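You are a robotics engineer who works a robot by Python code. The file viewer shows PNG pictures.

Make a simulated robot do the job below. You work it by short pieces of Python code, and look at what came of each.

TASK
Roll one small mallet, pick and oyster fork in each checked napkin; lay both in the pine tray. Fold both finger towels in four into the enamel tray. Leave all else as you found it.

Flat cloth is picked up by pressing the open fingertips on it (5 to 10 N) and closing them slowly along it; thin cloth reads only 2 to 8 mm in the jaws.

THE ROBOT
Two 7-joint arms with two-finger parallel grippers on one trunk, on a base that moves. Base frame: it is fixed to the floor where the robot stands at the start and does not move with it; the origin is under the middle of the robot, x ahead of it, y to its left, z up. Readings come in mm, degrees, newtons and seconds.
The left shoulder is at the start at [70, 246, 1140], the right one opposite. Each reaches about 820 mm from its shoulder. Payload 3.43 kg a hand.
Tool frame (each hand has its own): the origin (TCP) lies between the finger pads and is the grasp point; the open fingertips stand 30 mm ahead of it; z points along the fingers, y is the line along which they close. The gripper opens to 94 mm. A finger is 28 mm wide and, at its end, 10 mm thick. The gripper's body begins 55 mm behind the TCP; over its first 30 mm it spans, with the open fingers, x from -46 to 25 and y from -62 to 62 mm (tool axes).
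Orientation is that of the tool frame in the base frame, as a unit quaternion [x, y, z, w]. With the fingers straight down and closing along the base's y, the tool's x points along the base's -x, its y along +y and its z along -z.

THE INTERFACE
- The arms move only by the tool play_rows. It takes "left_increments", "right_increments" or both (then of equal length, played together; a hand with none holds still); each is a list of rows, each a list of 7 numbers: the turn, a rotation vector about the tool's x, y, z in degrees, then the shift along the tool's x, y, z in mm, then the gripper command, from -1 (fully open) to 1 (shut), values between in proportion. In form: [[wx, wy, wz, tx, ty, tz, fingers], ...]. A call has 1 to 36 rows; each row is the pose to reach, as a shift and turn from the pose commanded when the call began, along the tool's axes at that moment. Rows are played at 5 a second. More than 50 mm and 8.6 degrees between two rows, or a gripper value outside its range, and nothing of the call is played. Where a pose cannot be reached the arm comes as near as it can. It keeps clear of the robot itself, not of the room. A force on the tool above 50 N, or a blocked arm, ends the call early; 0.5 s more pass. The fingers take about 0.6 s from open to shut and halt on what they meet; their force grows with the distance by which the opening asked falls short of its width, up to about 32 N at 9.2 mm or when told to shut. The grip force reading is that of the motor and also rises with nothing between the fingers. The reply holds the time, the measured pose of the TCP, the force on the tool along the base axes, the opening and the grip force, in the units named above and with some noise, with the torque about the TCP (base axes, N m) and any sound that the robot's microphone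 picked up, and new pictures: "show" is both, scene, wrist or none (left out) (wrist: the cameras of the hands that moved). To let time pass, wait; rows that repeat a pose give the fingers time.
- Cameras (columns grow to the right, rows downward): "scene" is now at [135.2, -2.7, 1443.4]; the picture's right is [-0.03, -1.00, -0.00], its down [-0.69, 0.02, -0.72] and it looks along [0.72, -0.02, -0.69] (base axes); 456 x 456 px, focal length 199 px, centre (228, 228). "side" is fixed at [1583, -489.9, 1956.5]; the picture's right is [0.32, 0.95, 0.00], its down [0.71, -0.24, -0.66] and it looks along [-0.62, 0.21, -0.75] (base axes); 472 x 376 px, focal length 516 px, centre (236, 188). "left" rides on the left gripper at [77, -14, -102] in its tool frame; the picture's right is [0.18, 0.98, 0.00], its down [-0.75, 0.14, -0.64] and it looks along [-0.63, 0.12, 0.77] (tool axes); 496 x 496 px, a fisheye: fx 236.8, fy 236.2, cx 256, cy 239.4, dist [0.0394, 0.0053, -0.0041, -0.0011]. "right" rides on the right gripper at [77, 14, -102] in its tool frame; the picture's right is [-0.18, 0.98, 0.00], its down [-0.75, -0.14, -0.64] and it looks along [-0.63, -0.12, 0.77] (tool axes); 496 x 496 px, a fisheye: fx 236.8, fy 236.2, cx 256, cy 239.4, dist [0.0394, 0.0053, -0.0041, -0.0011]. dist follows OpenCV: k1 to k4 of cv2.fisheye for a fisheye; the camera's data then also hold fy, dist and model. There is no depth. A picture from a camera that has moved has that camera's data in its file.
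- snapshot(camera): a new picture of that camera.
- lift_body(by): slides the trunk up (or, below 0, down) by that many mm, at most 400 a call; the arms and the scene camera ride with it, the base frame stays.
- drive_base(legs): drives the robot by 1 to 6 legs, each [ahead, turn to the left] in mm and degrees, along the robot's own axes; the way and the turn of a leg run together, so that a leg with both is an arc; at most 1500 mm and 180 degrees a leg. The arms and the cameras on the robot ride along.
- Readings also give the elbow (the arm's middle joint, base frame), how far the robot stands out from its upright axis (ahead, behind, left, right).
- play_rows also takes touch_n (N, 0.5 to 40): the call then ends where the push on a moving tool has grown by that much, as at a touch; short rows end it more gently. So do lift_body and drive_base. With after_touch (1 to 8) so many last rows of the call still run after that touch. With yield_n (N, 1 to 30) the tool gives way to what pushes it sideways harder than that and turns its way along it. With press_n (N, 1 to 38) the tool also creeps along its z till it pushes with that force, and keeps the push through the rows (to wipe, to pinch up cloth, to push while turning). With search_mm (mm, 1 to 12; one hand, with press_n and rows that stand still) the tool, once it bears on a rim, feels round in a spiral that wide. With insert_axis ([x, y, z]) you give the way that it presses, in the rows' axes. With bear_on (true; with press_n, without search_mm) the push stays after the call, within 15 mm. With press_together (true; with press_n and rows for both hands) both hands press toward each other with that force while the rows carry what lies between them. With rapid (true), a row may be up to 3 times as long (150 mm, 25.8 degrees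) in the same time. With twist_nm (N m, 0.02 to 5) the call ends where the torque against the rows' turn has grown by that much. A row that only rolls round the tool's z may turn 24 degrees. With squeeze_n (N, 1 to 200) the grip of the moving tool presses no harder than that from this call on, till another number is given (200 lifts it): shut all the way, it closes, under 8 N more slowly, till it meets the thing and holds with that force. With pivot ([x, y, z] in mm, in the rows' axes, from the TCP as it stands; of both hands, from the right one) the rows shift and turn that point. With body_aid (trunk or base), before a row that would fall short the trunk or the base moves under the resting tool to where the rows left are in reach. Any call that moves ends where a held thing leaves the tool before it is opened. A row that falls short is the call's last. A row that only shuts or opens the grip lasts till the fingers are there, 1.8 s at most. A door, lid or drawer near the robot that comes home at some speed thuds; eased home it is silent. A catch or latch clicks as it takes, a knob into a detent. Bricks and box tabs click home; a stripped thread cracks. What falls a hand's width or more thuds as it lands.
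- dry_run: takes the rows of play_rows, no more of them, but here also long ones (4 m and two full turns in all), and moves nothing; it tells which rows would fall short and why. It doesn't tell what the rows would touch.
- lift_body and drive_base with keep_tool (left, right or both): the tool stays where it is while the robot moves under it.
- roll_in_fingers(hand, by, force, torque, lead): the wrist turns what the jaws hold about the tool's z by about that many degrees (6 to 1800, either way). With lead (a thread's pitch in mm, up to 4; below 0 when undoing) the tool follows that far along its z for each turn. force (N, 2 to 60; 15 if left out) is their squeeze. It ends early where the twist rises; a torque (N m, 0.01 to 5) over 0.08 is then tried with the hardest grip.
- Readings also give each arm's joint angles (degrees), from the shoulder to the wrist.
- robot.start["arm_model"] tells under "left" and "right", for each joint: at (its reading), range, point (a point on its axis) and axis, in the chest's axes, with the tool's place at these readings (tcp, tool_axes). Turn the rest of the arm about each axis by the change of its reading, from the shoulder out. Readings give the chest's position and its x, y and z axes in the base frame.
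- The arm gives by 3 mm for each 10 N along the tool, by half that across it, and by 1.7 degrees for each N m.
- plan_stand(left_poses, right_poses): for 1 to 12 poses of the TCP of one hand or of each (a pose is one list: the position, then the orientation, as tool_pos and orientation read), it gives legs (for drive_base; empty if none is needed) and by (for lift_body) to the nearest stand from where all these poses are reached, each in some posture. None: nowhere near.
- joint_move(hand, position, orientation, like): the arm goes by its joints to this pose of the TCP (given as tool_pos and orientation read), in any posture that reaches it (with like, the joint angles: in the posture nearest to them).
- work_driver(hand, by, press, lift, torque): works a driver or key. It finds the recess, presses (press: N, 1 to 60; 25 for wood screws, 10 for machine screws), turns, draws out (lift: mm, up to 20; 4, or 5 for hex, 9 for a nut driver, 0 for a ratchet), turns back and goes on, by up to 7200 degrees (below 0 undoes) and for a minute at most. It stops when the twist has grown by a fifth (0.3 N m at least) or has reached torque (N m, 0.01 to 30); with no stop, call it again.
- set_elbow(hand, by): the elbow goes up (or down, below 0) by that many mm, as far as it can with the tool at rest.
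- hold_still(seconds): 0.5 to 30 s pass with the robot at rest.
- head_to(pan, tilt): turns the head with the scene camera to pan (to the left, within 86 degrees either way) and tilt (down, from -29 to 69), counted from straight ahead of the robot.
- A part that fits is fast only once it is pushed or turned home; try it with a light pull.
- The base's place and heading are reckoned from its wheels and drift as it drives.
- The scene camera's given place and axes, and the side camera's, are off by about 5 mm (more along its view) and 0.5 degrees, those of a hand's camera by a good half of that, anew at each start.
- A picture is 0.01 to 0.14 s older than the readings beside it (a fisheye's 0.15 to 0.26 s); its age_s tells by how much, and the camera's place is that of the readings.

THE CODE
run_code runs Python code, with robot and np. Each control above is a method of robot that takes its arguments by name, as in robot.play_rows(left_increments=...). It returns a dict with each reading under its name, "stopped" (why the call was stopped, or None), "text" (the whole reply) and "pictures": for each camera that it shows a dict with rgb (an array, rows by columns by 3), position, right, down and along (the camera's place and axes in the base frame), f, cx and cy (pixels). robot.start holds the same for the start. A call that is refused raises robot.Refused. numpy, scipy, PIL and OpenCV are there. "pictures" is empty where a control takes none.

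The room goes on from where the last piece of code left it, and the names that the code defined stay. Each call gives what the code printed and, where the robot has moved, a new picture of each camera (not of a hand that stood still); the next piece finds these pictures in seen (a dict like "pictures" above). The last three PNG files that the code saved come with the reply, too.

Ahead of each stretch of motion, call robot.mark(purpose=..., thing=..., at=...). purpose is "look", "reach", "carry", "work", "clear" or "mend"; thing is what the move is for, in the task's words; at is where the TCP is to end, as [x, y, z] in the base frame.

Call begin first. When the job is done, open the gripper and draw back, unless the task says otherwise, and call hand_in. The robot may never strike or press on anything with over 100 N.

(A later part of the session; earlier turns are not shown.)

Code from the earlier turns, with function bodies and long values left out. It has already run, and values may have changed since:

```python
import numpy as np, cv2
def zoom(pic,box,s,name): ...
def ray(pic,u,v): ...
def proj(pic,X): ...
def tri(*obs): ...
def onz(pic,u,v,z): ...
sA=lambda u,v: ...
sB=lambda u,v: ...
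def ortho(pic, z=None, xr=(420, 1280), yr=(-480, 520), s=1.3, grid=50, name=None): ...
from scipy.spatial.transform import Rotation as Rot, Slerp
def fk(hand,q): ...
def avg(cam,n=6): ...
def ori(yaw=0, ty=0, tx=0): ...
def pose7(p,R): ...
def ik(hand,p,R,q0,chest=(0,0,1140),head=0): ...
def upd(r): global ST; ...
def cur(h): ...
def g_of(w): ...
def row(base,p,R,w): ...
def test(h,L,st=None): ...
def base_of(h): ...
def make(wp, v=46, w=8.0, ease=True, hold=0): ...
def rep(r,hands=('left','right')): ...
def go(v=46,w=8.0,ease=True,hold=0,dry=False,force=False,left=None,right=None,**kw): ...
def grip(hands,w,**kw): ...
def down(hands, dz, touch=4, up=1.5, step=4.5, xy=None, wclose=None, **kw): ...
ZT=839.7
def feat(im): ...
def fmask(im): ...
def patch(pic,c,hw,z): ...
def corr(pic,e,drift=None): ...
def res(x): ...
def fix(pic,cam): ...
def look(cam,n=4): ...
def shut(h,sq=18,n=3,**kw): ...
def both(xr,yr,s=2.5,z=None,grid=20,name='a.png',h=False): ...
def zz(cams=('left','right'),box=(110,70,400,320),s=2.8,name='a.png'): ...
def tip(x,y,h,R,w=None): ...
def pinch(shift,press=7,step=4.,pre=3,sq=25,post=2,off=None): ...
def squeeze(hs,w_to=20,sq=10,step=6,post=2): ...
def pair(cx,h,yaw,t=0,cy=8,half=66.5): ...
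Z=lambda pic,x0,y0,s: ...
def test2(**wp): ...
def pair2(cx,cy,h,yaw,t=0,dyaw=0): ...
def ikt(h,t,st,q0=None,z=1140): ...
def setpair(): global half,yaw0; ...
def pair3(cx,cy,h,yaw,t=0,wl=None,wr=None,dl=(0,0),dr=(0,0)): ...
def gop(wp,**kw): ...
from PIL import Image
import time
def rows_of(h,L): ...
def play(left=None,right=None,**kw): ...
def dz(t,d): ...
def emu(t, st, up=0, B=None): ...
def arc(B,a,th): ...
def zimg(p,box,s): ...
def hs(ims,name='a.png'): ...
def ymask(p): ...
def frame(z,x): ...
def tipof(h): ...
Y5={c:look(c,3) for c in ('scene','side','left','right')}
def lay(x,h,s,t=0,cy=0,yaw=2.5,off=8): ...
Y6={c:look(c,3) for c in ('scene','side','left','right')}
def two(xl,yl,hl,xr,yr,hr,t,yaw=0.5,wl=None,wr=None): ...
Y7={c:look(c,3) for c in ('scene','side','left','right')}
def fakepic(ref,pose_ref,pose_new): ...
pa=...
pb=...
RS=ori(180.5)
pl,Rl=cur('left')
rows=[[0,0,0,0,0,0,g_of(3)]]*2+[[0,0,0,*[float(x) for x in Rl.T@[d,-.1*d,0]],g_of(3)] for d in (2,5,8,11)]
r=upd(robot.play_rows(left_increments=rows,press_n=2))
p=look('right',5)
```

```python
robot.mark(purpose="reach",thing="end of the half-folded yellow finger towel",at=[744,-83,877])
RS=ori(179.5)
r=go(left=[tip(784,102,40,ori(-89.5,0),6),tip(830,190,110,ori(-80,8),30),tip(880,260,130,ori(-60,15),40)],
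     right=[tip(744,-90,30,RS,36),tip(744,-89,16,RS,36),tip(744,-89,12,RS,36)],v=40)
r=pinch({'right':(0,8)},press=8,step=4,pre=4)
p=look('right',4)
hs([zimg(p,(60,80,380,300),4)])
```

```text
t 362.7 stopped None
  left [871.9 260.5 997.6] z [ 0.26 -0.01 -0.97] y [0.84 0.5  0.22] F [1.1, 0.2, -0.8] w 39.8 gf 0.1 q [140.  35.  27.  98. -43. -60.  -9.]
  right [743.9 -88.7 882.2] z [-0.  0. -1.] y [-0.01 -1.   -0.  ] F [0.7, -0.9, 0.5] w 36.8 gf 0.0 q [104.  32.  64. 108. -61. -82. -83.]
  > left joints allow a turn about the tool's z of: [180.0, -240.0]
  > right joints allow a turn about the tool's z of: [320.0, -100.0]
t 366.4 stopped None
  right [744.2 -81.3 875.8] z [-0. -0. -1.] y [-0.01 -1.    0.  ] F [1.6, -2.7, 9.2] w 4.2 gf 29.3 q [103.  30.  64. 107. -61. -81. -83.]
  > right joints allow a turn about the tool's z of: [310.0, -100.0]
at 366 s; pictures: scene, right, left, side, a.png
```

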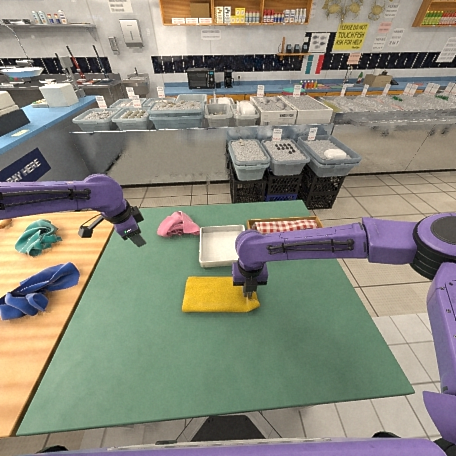

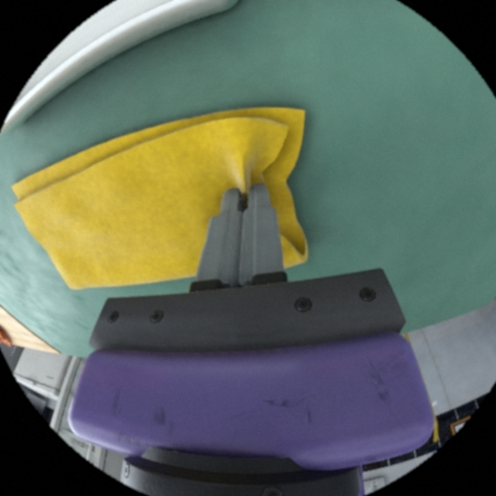

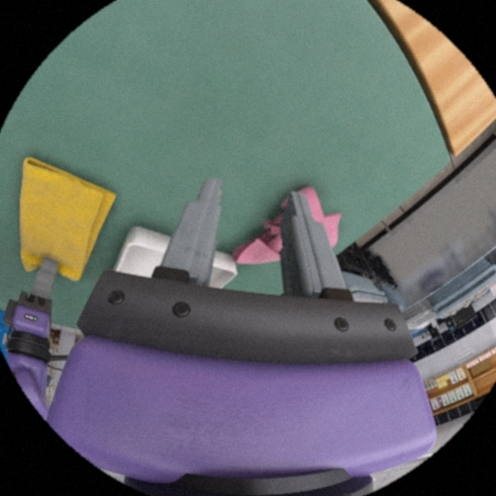

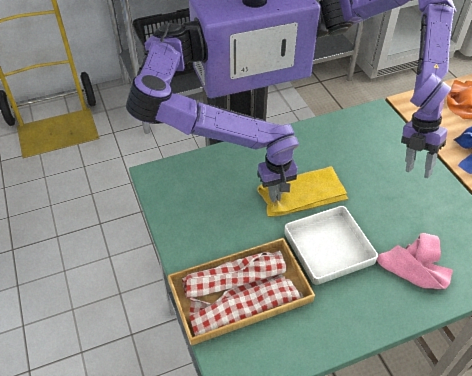

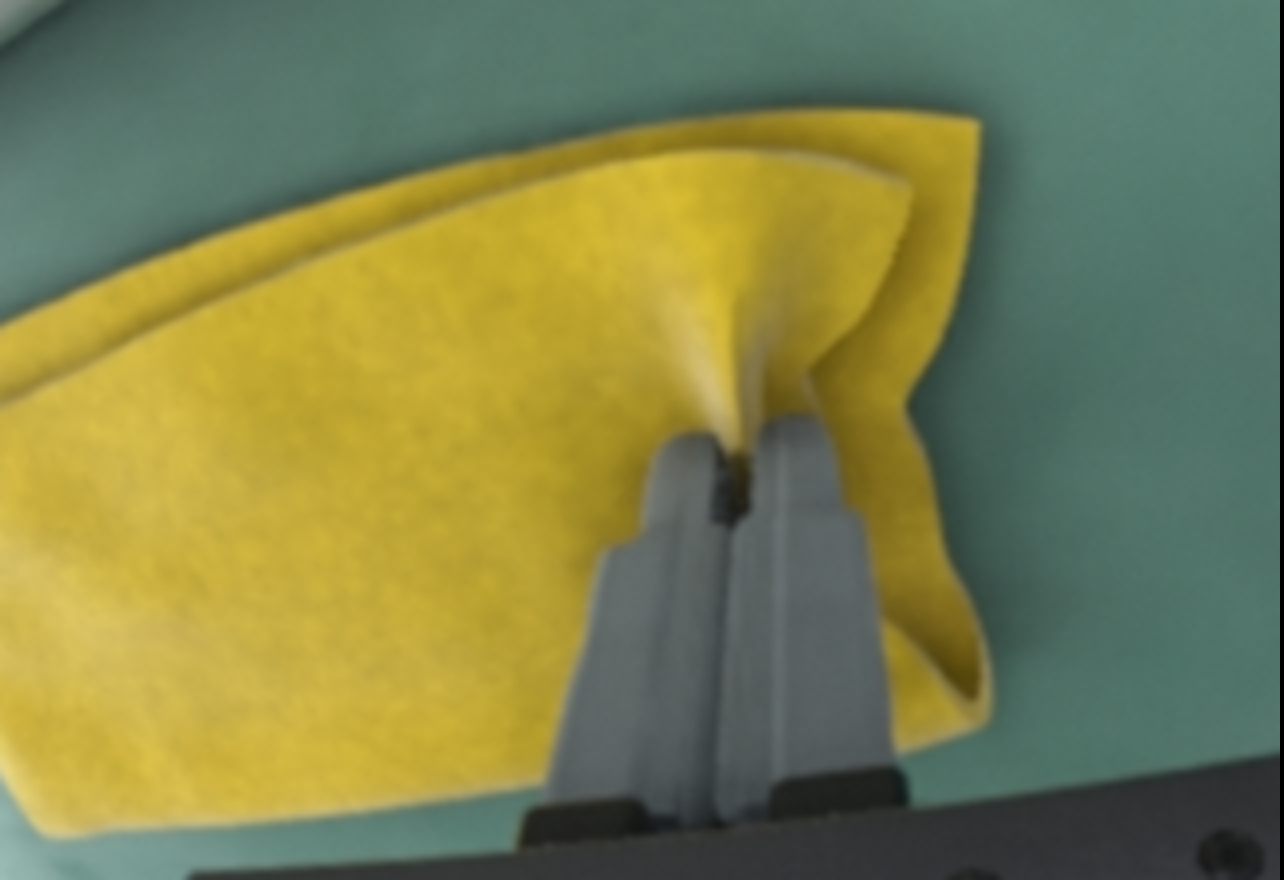

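```python
robot.mark(purpose="mend",thing="regrip both layers of the yellow finger towel",at=[744,-96,885])
pr,Rr=cur('right')
RT=ori(179.5,0,9.5)
L=[(pr+[0,-8*i/6,0.6],Rr,4+32*i/6) for i in range(1,7)]
L+=[(pr+[0,-8.5,6],Rr,37),(pr+[0,-12,12],ori(179.5,0,4),39),tip(744,-98,19,RT,41)]
r=play(right=L,squeeze_n=200)
p=look('right',4)
hs([zimg(p,(160,80,380,300),3.5),ortho(p,xr=(660,840),yr=(-150,-20),s=4.5,z=ZT+5,grid=20)])
```

```text
t 368.8 stopped None
  right [ 744.  -102.2  884.5] z [ 0.    0.17 -0.99] y [-0.01 -0.99 -0.17] F [0.1, -0.2, 0.3] w 40.6 gf 0.0 q [102.  41.  66. 112. -64. -74. -91.]
  > right joints allow a turn about the tool's z of: [350.0, -90.0]
at 369 s; pictures: scene, right, side, a.png
```

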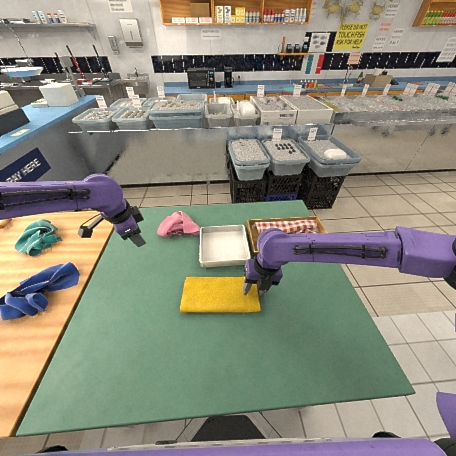

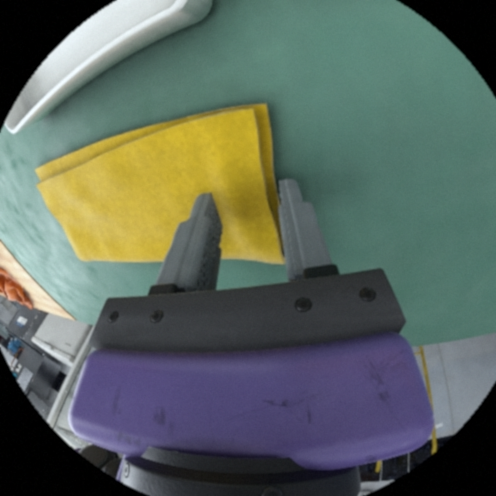

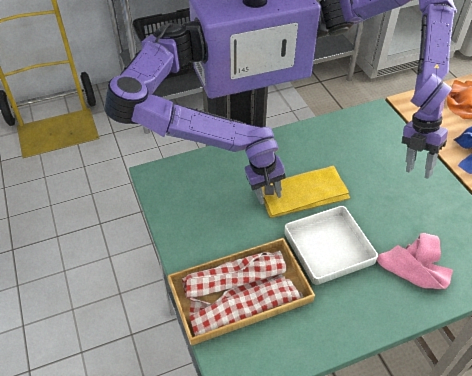

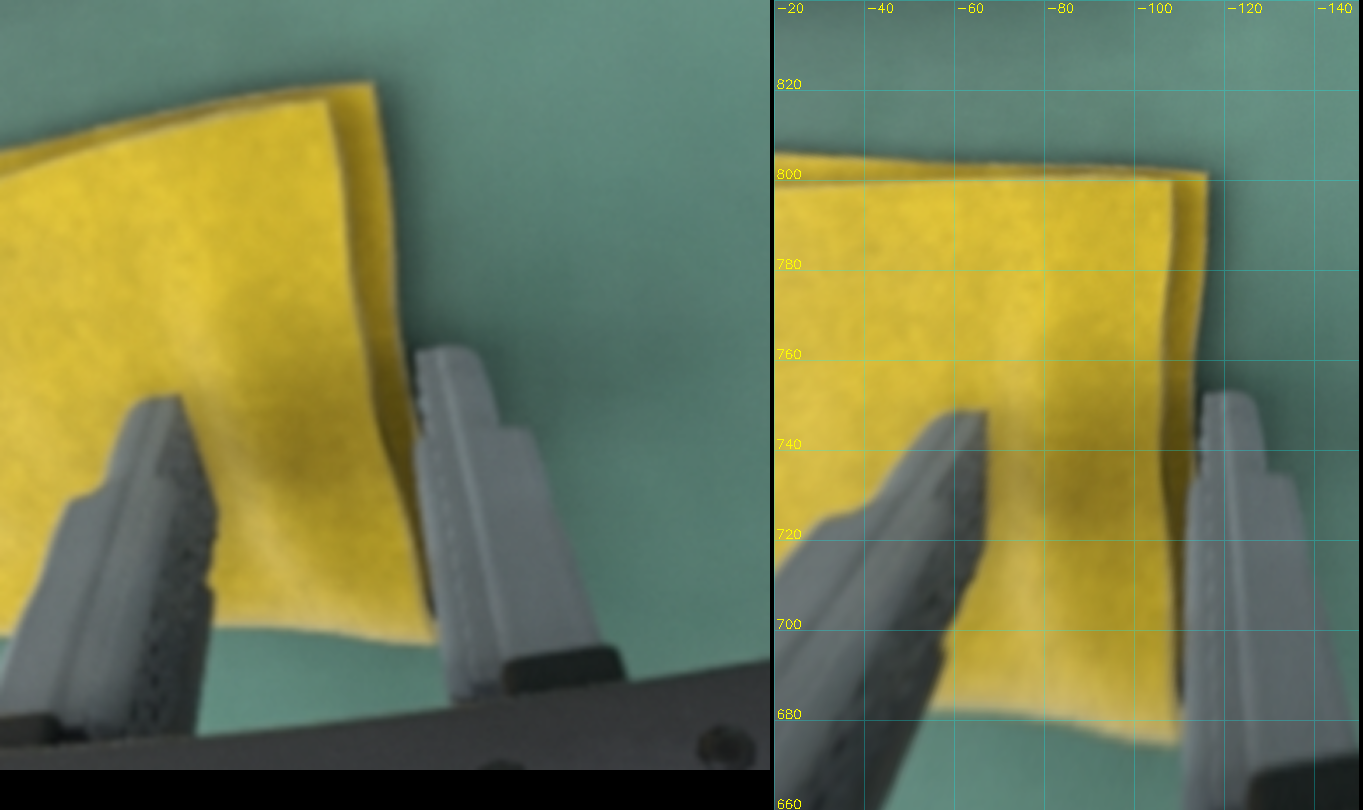

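```python
r=go(right=[tip(744,-97,8,RT,41)],v=8,touch_n=4)
r=pinch({'right':(0,14)},press=8,step=4,pre=4)
p=look('right',4)
hs([zimg(p,(60,80,380,300),4)])
```

```text
t 369.7 stopped None
  right [ 743.7 -102.2  877.6] z [-0.01  0.16 -0.99] y [-0.   -0.99 -0.16] F [0.0, -0.2, 0.2] w 40.6 gf 0.1 q [101.  40.  65. 112. -64. -73. -92.]
  > right joints allow a turn about the tool's z of: [350.0, -80.0]
t 373.2 stopped None
  right [743.8 -88.1 875.1] z [ 0.    0.16 -0.99] y [-0.01 -0.99 -0.16] F [-0.4, -2.0, 7.7] w 10.6 gf 22.9 q [101.  37.  65. 110. -64. -72. -90.]
  > right joints allow a turn about the tool's z of: [340.0, -90.0]
at 373 s; pictures: scene, right, side, a.png
```

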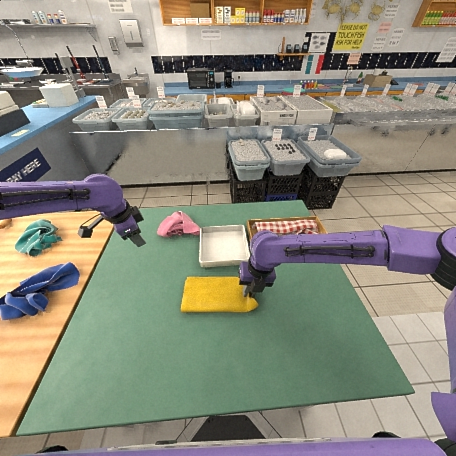

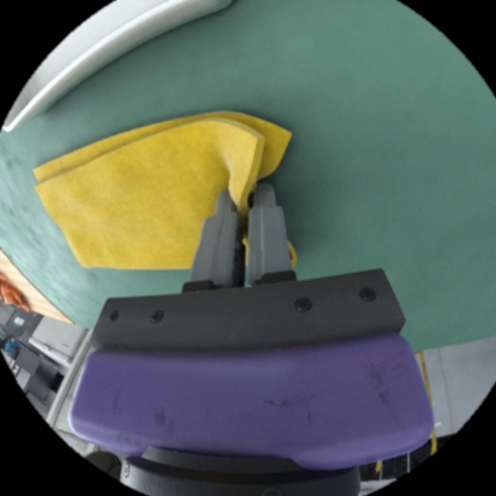

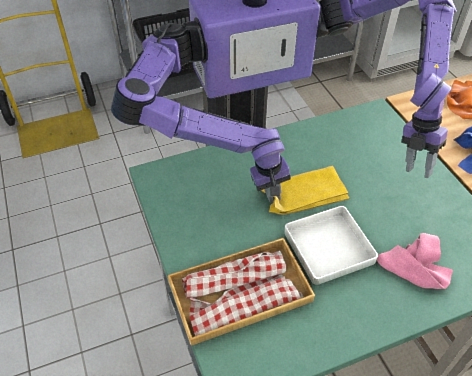

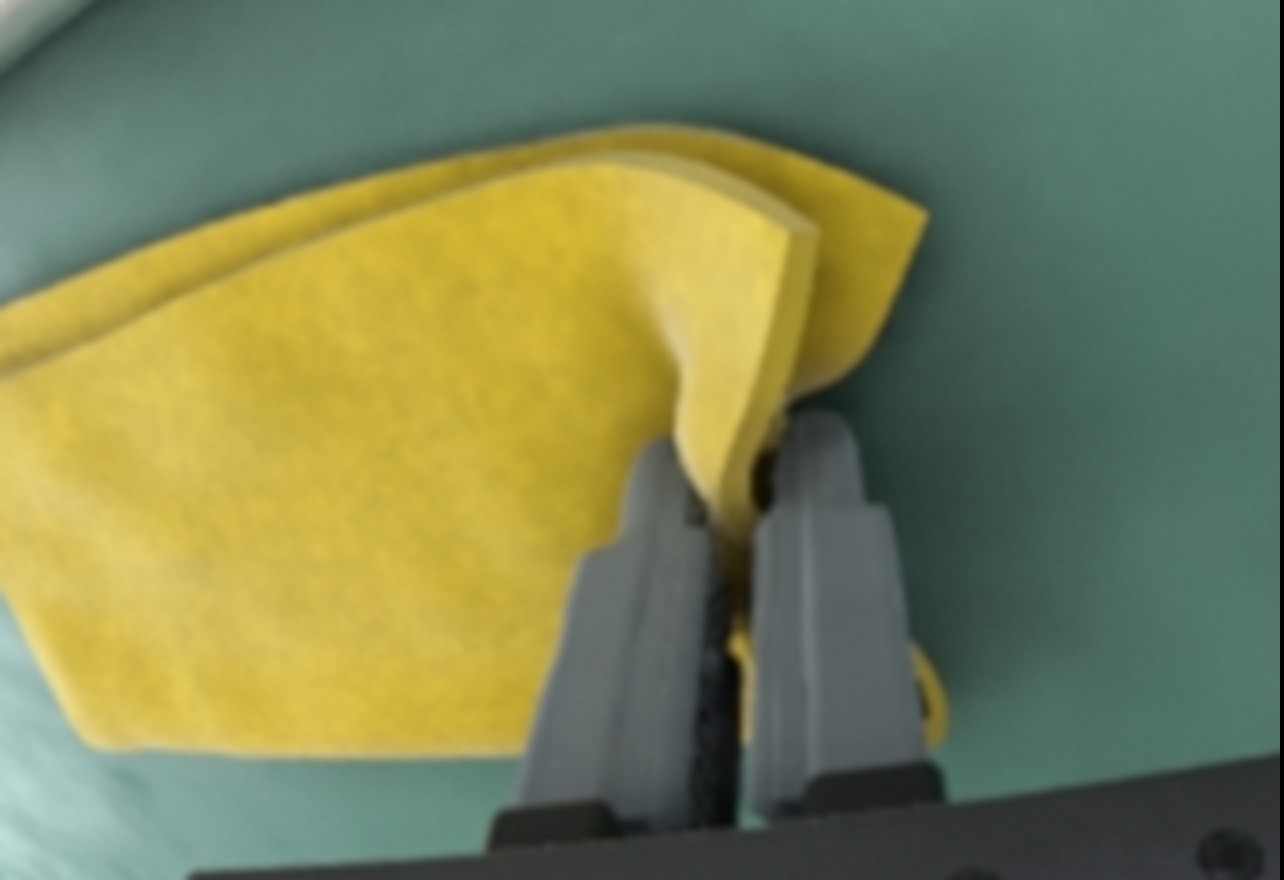

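```python
robot.mark(purpose="carry",thing="half-folded yellow finger towel to the enamel tray",at=[850,-9,ZT+290])
r=go(right=[tip(744,-68,45,ori(179.5,0,6)),tip(744,-20,125,ori(179.5)),tip(746,30,205,ori(172)),tip(785,25,255,ori(135)),tip(840,-9,262,ori(92.5))],v=34,w=7)
time.sleep(2)
Y8={c:look(c,3) for c in ('scene','side','left','right')}
hs([zimg(Y8['scene'],(170,175,290,315),5),zimg(Y8['side'],(250,100,370,240),5)])
hs([zimg(Y8['left'],(0,130,200,330),3.5),zimg(Y8['right'],(150,60,350,260),3.5)],'b.png')
```

```text
t 377.8 stopped None
  right [ 840.7   -8.2 1127.9] z [-0.  0. -1.] y [-1.   -0.05  0.  ] F [-0.4, 0.5, -0.6] w 6.2 gf 28.8 q [ 133.    1.   52.   64.   -4. -102.  -16.]
  > right joints allow a turn about the tool's z of: [130.0, -210.0]
at 379 s; pictures: scene, right, side, a.png, b.png
```

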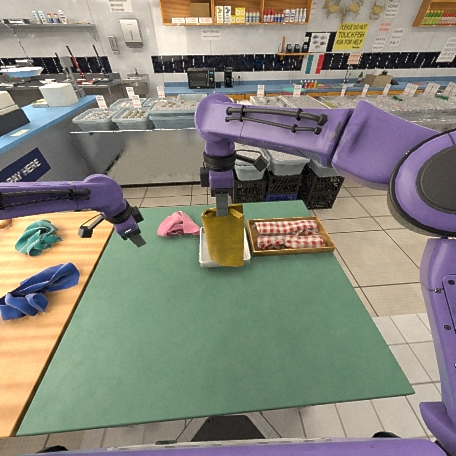

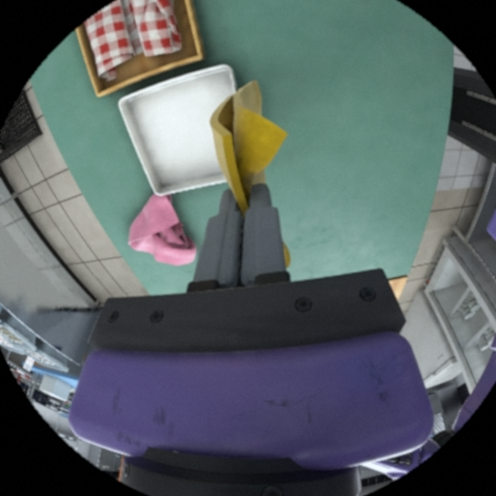

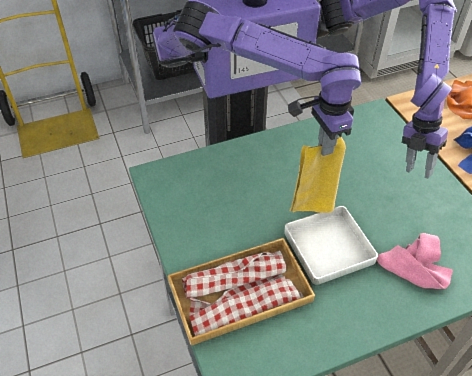

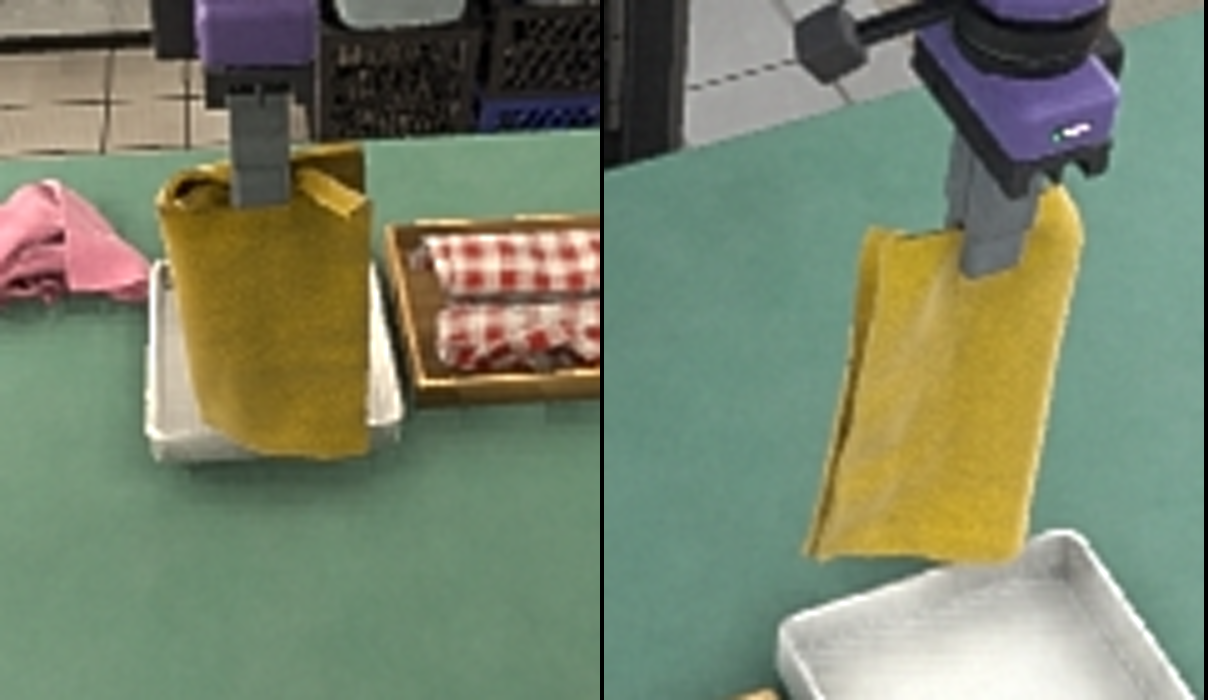

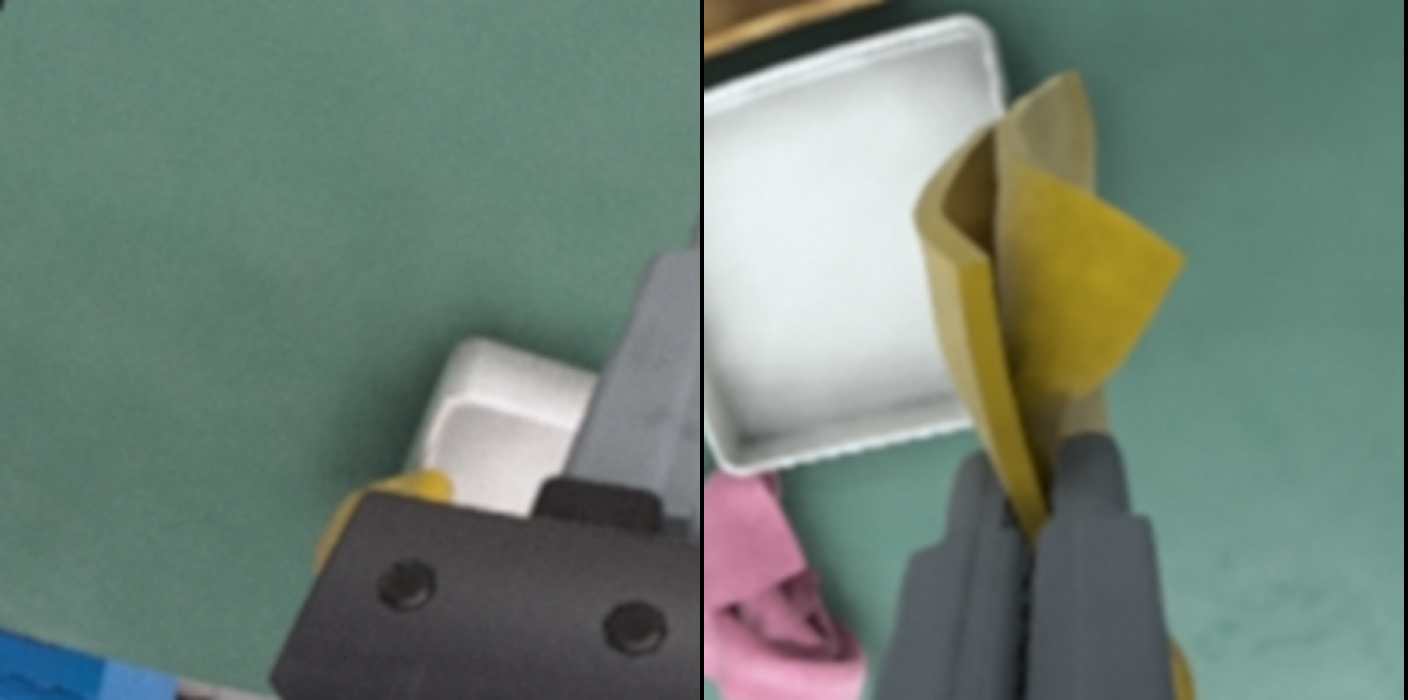

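```python
a=tri((Y8['scene'],170+365/5-.5,175+453/5-.5),(Y8['right'],150+(1072-704)/3.5-.5,60+72/3.5-.5));print('open corner',a)
a2=tri((Y8['scene'],170+365/5-.5,175+453/5-.5),(Y8['side'],250+(810-604)/5-.5,100+555/5-.5));print('open corner side',a2)
b=tri((Y8['scene'],170+203/5-.5,175+418/5-.5),(Y8['side'],250+(1020-604)/5-.5,100+562/5-.5));print('crease corner',b)
c=tri((Y8['side'],250+(880-604)/5-.5,100+232/5-.5),(Y8['right'],150+(975-704)/3.5-.5,60+262/3.5-.5));print('top corner',c, tipof('right'))
Image.fromarray(np.hstack([ortho(Y8['right'],xr=(820,1070),yr=(-130,110),s=3,z=ZT+z,grid=20) for z in (33,)]+[ortho(Y7['scene'],xr=(820,1070),yr=(-130,110),s=3,z=ZT+33,grid=20)])).save('a.png')
Image.fromarray(np.hstack([ortho(Y6['side'],xr=(820,1070),yr=(-130,110),s=3,z=ZT+z,grid=20) for z in (33,)]+[ortho(Y5['left'],xr=(820,1070),yr=(-130,110),s=3,z=ZT+33,grid=20)])).save('b.png')
```

```text
open corner (array([826.9, -72.3, 883.3]), [0.6, 0.6])
open corner side (array([828.2, -69.1, 883.4]), [2.8, 2.8])
crease corner (array([865. ,  38.7, 877.6]), [1.1, 1.1])
top corner (array([ 841.8,  -61. , 1132.1]), [1.4, 1.4]) [ 840.57175604   -8.16065106 1097.90029992]
at 379 s; pictures: a.png, b.png
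```

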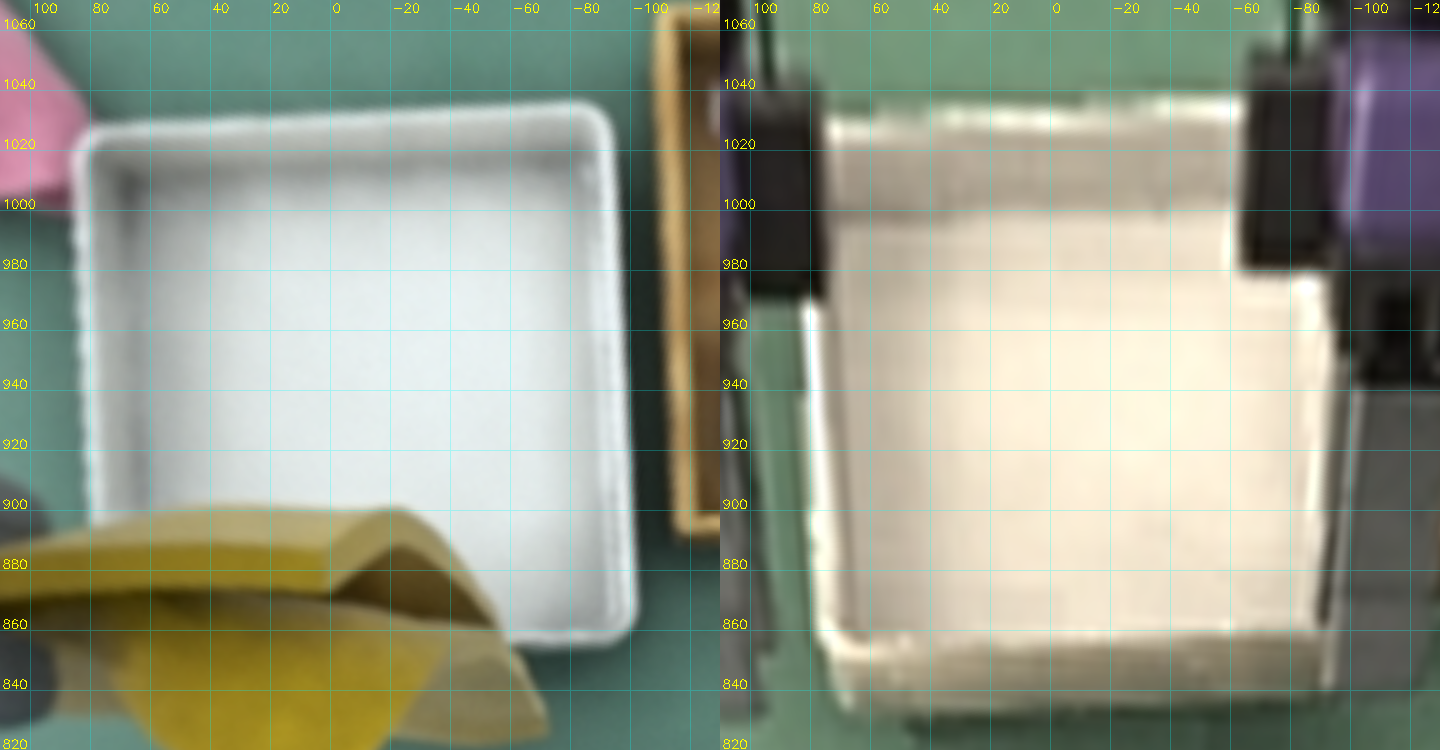

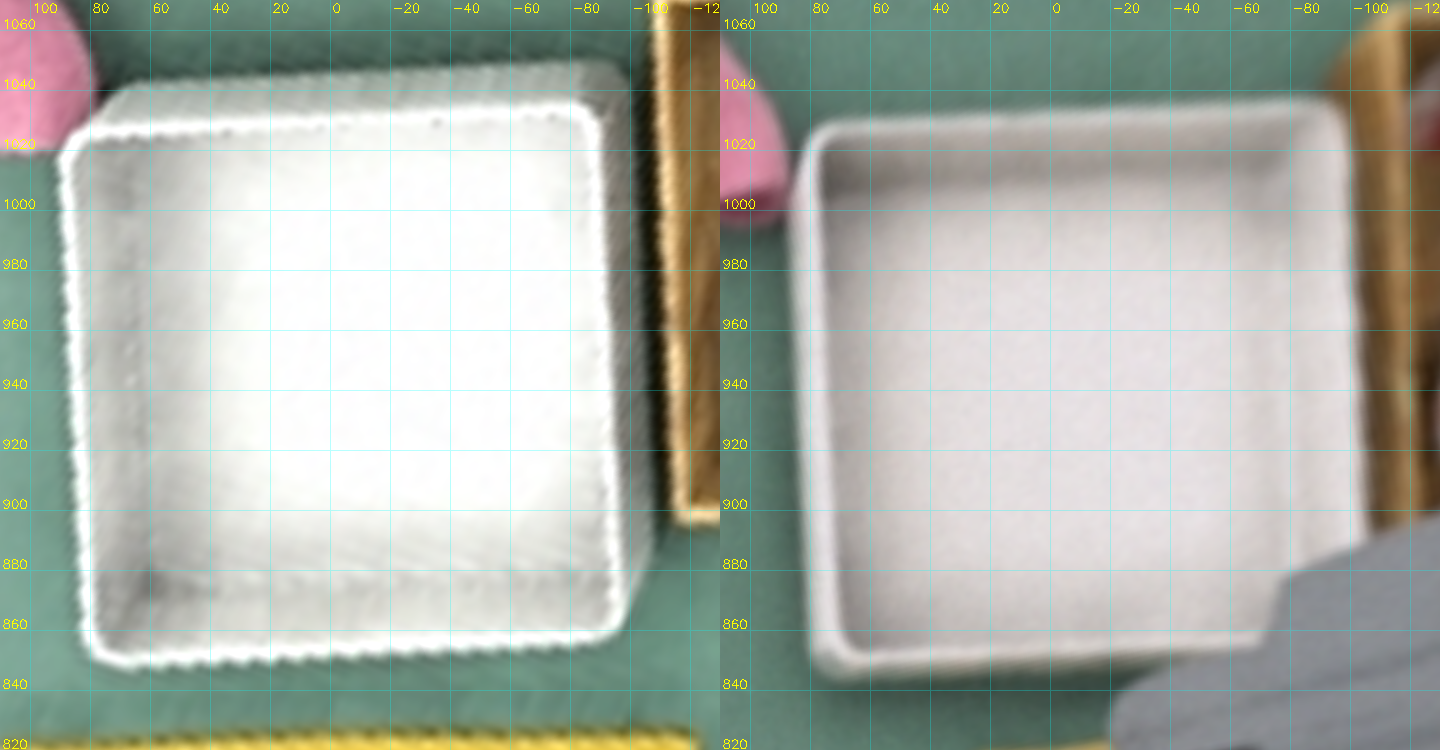

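```python
def tr1(x,h,t,y0=-6,yaw=2.7,w=None):
    return tip(x,y0+(x-942)*0.047,h,Rot.from_euler('z',yaw,degrees=True).as_matrix()@ori(90,t),w)
robot.mark(purpose="carry",thing="half-folded yellow finger towel into the enamel tray",at=[995,-3,ZT+128])
r=go(right=[tr1(832,240,0),tr1(850,222,1),tr1(908,198,8),tr1(965,148,19),tr1(1008,102,28)],v=22)
Y8={c:look(c,3) for c in ('scene','side','left','right')}
hs([zimg(Y8['scene'],(170,175,290,295),5),zimg(Y8['side'],(270,170,390,290),5)])
hs([zimg(Y8['right'],(150,40,450,300),2.7),ortho(Y8['right'],xr=(830,1060),yr=(-120,100),s=3,z=ZT+7,grid=20)],'b.png')
```

```text
t 381.7 stopped None
  right [993.3  -4.3 968.2] z [ 0.47  0.02 -0.88] y [-0.88 -0.04 -0.47] F [0.0, 1.0, -0.4] w 6.2 gf 28.4 q [113.  -8.  39.  51. -42. -57. -28.]
  > right joints allow a turn about the tool's z of: [160.0, -150.0]
at 382 s; pictures: scene, right, side, a.png, b.png
```

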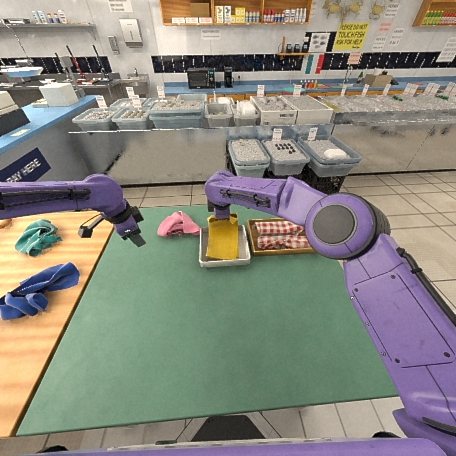

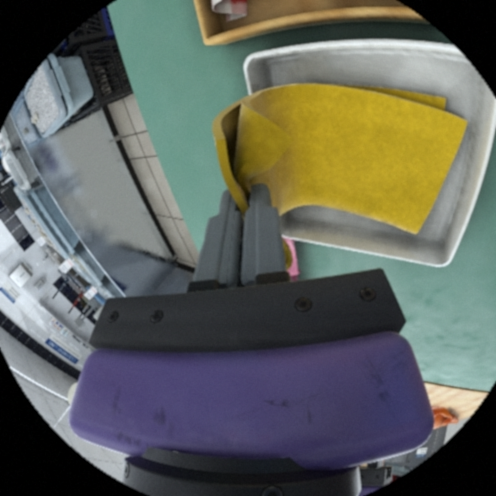

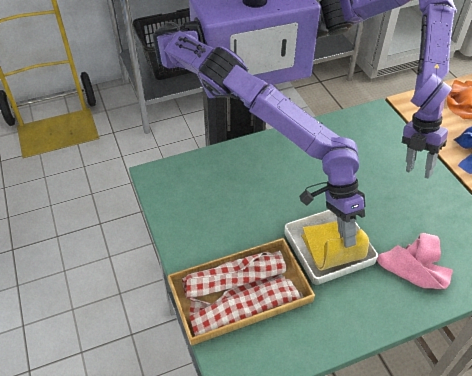

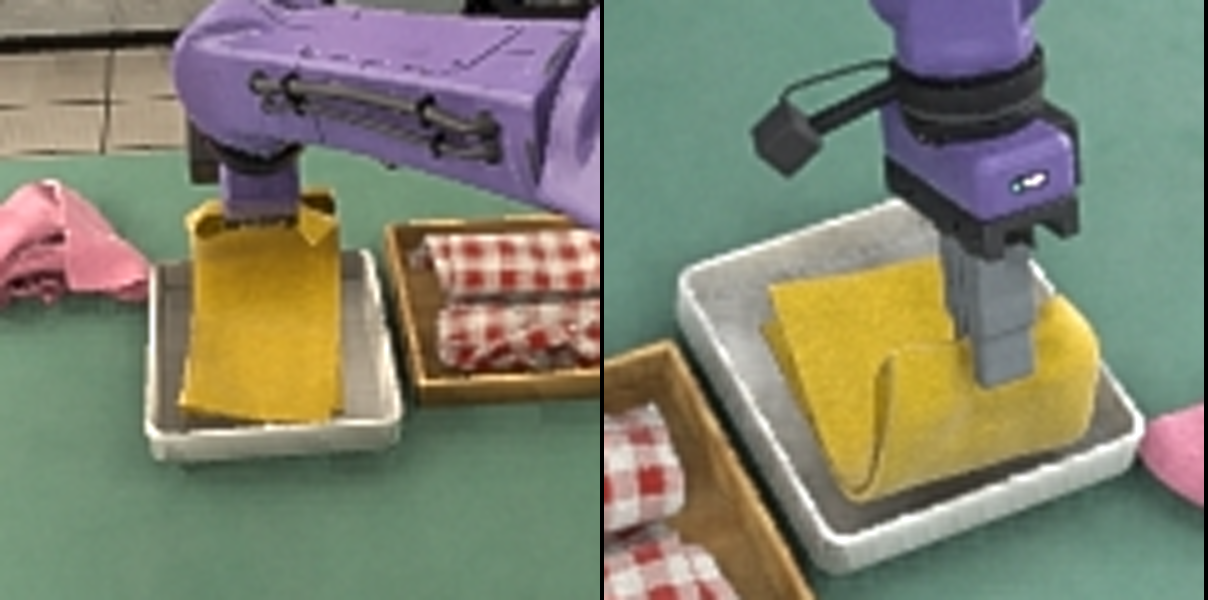

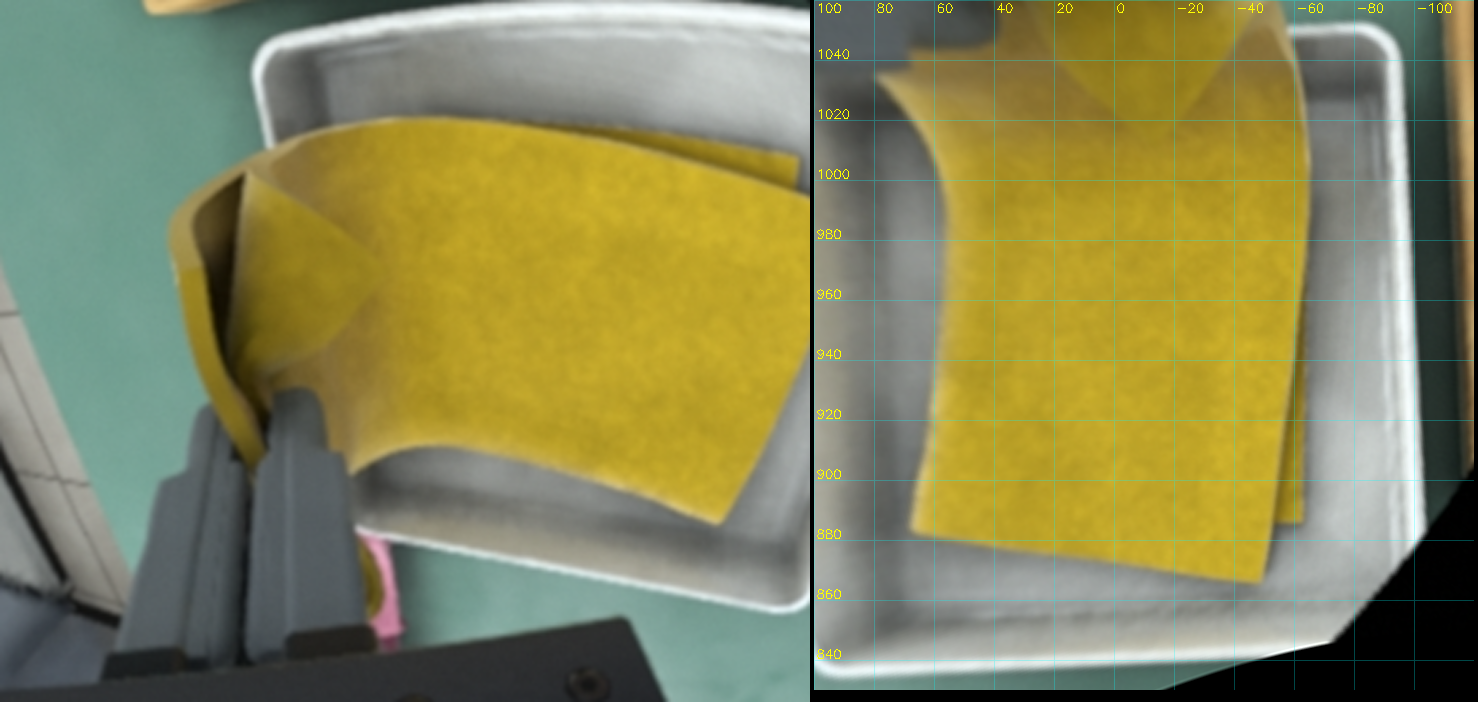

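```python
def tr2(x,y,h,t,yaw,w=None):
    return tip(x,y,h,Rot.from_euler('z',yaw,degrees=True).as_matrix()@ori(90,t),w)
robot.mark(purpose="work",thing="second fold of the yellow finger towel in the enamel tray",at=[897,2,ZT+48])
r=go(right=[tr2(982,-2,93,28,0),tr2(948,0,70,29,-2),tr2(923,2,43,30,-3),tr2(912,2.5,25,30,-3.5)],v=18)
Y9={c:look(c,3) for c in ('scene','side','right')}
hs([zimg(Y9['scene'],(185,205,265,285),7),zimg(Y9['side'],(280,190,385,290),6)])
hs([zimg(Y9['right'],(100,20,400,300),2.7),ortho(Y9['right'],xr=(830,1060),yr=(-120,100),s=3,z=ZT+12,grid=20)],'b.png')
```

```text
t 383.8 stopped None
  right [897.4   3.  891.3] z [ 0.5  -0.03 -0.86] y [-0.86  0.05 -0.5 ] F [0.5, 1.4, 0.7] w 6.2 gf 28.1 q [123. -14.  30.  82. -61. -38.   6.]
  > right joints allow a turn about the tool's z of: [40.0, -180.0]
at 384 s; pictures: scene, right, side, a.png, b.png
```

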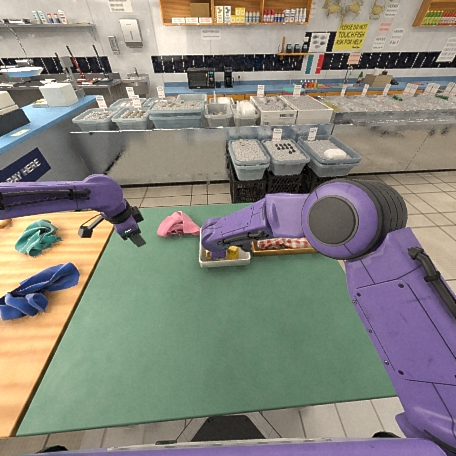

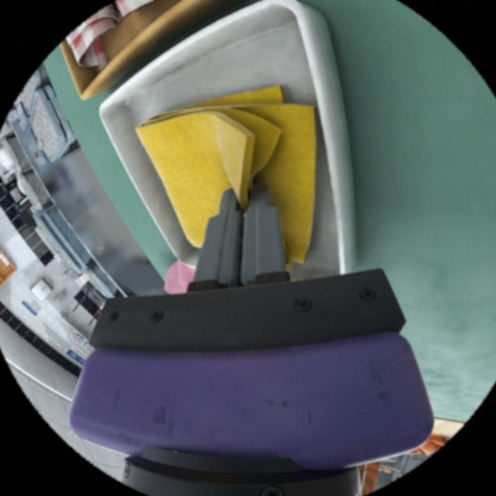

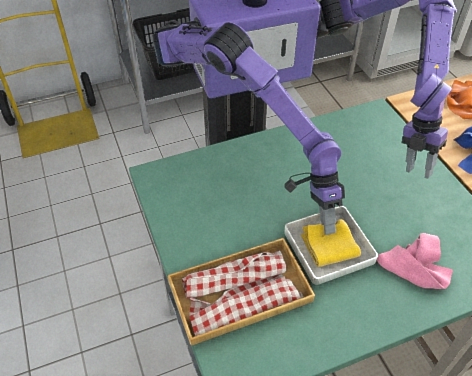

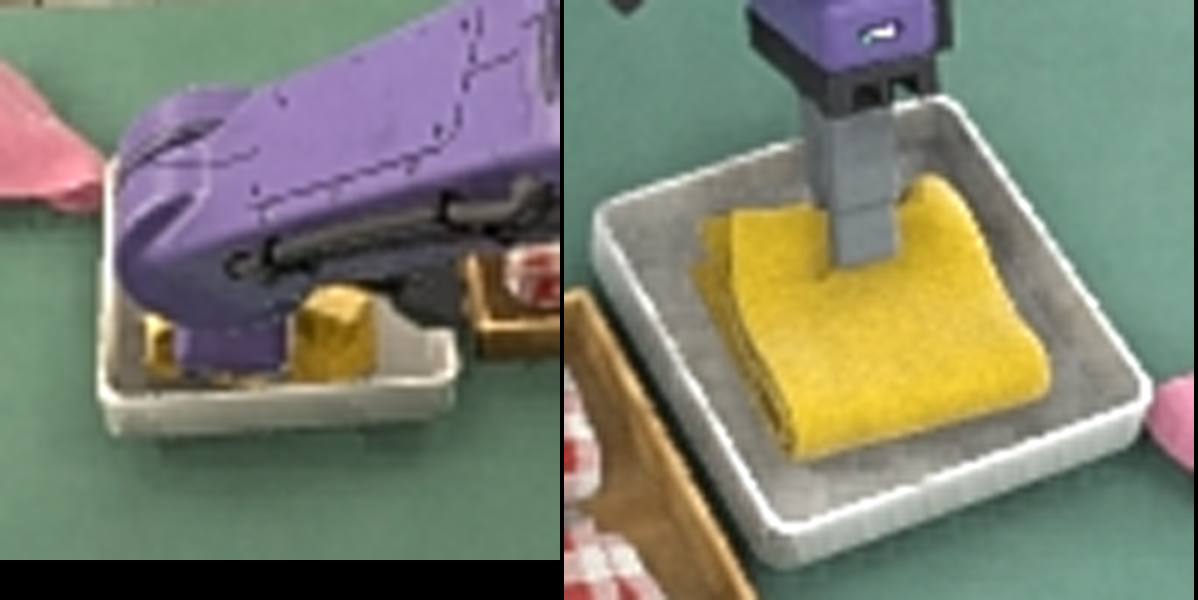

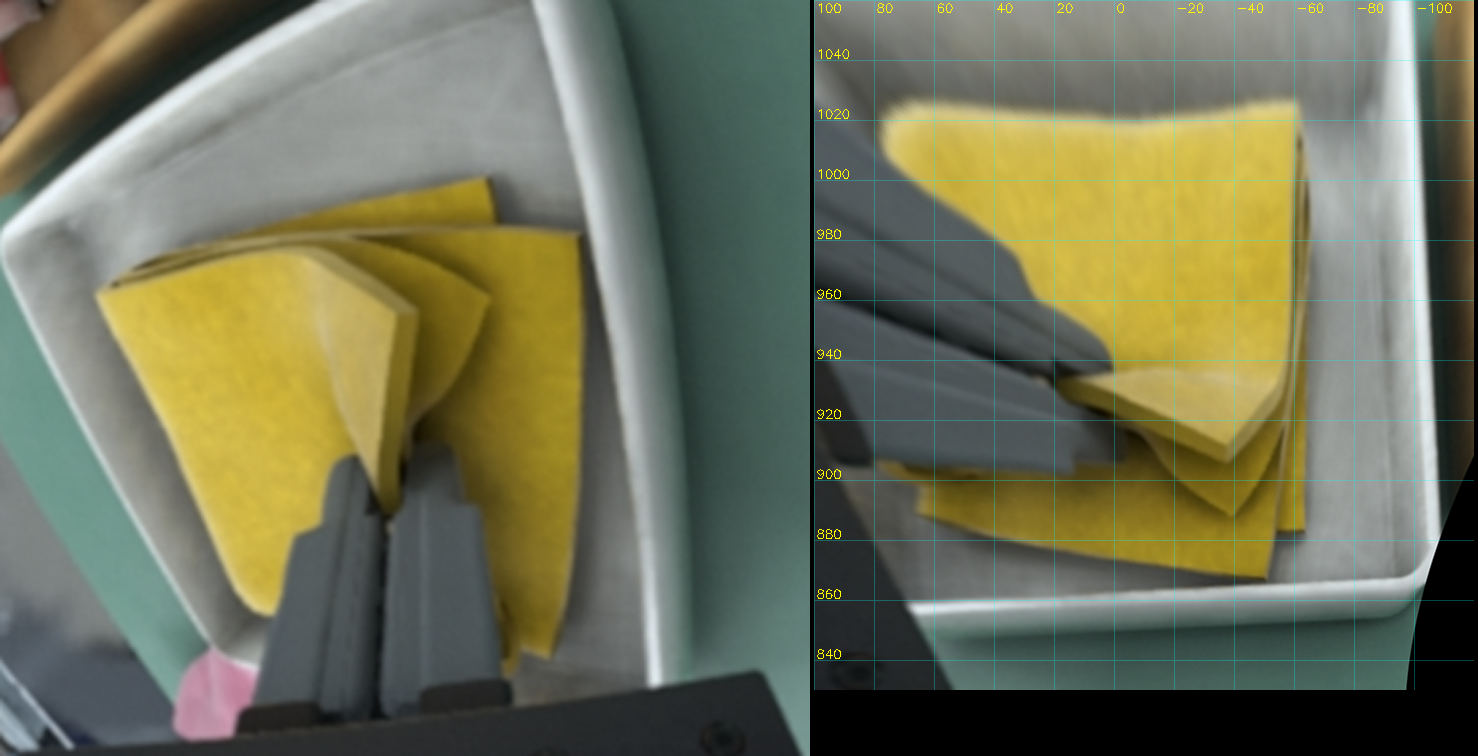

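```python
robot.mark(purpose="clear",thing="yellow finger towel",at=[850,0,ZT+130])
pr,Rr=cur('right')
r=play(right=[(pr+[-2,0,1],Rr,14),(pr+[-3,0,4],Rr,21),(pr+[-8,0,10],Rr,24),(pr+[-18,0,21],Rr,26),(pr+[-30,0,38],Rr,28),(pr+[-42,0,60],Rr,30),(pr+[-48,0,80],Rr,30)],squeeze_n=200)
Y9={c:look(c,4) for c in ('scene','side','right')}
hs([zimg(Y9['scene'],(185,205,265,285),7),zimg(Y9['side'],(280,190,385,290),6)])
hs([zimg(Y9['right'],(120,40,340,260),3.4),ortho(Y9['right'],xr=(830,1060),yr=(-120,100),s=3,z=ZT+14,grid=20)],'b.png')
```

```text
t 385.8 stopped None
  right [849.4   4.2 970.7] z [ 0.5  -0.03 -0.87] y [-0.86  0.05 -0.5 ] F [0.1, 1.4, -0.8] w 31.2 gf 0.0 q [138.  -8.  37.  95. -55. -44.   7.]
  > right joints allow a turn about the tool's z of: [40.0, -190.0]
at 386 s; pictures: scene, right, side, a.png, b.png
```

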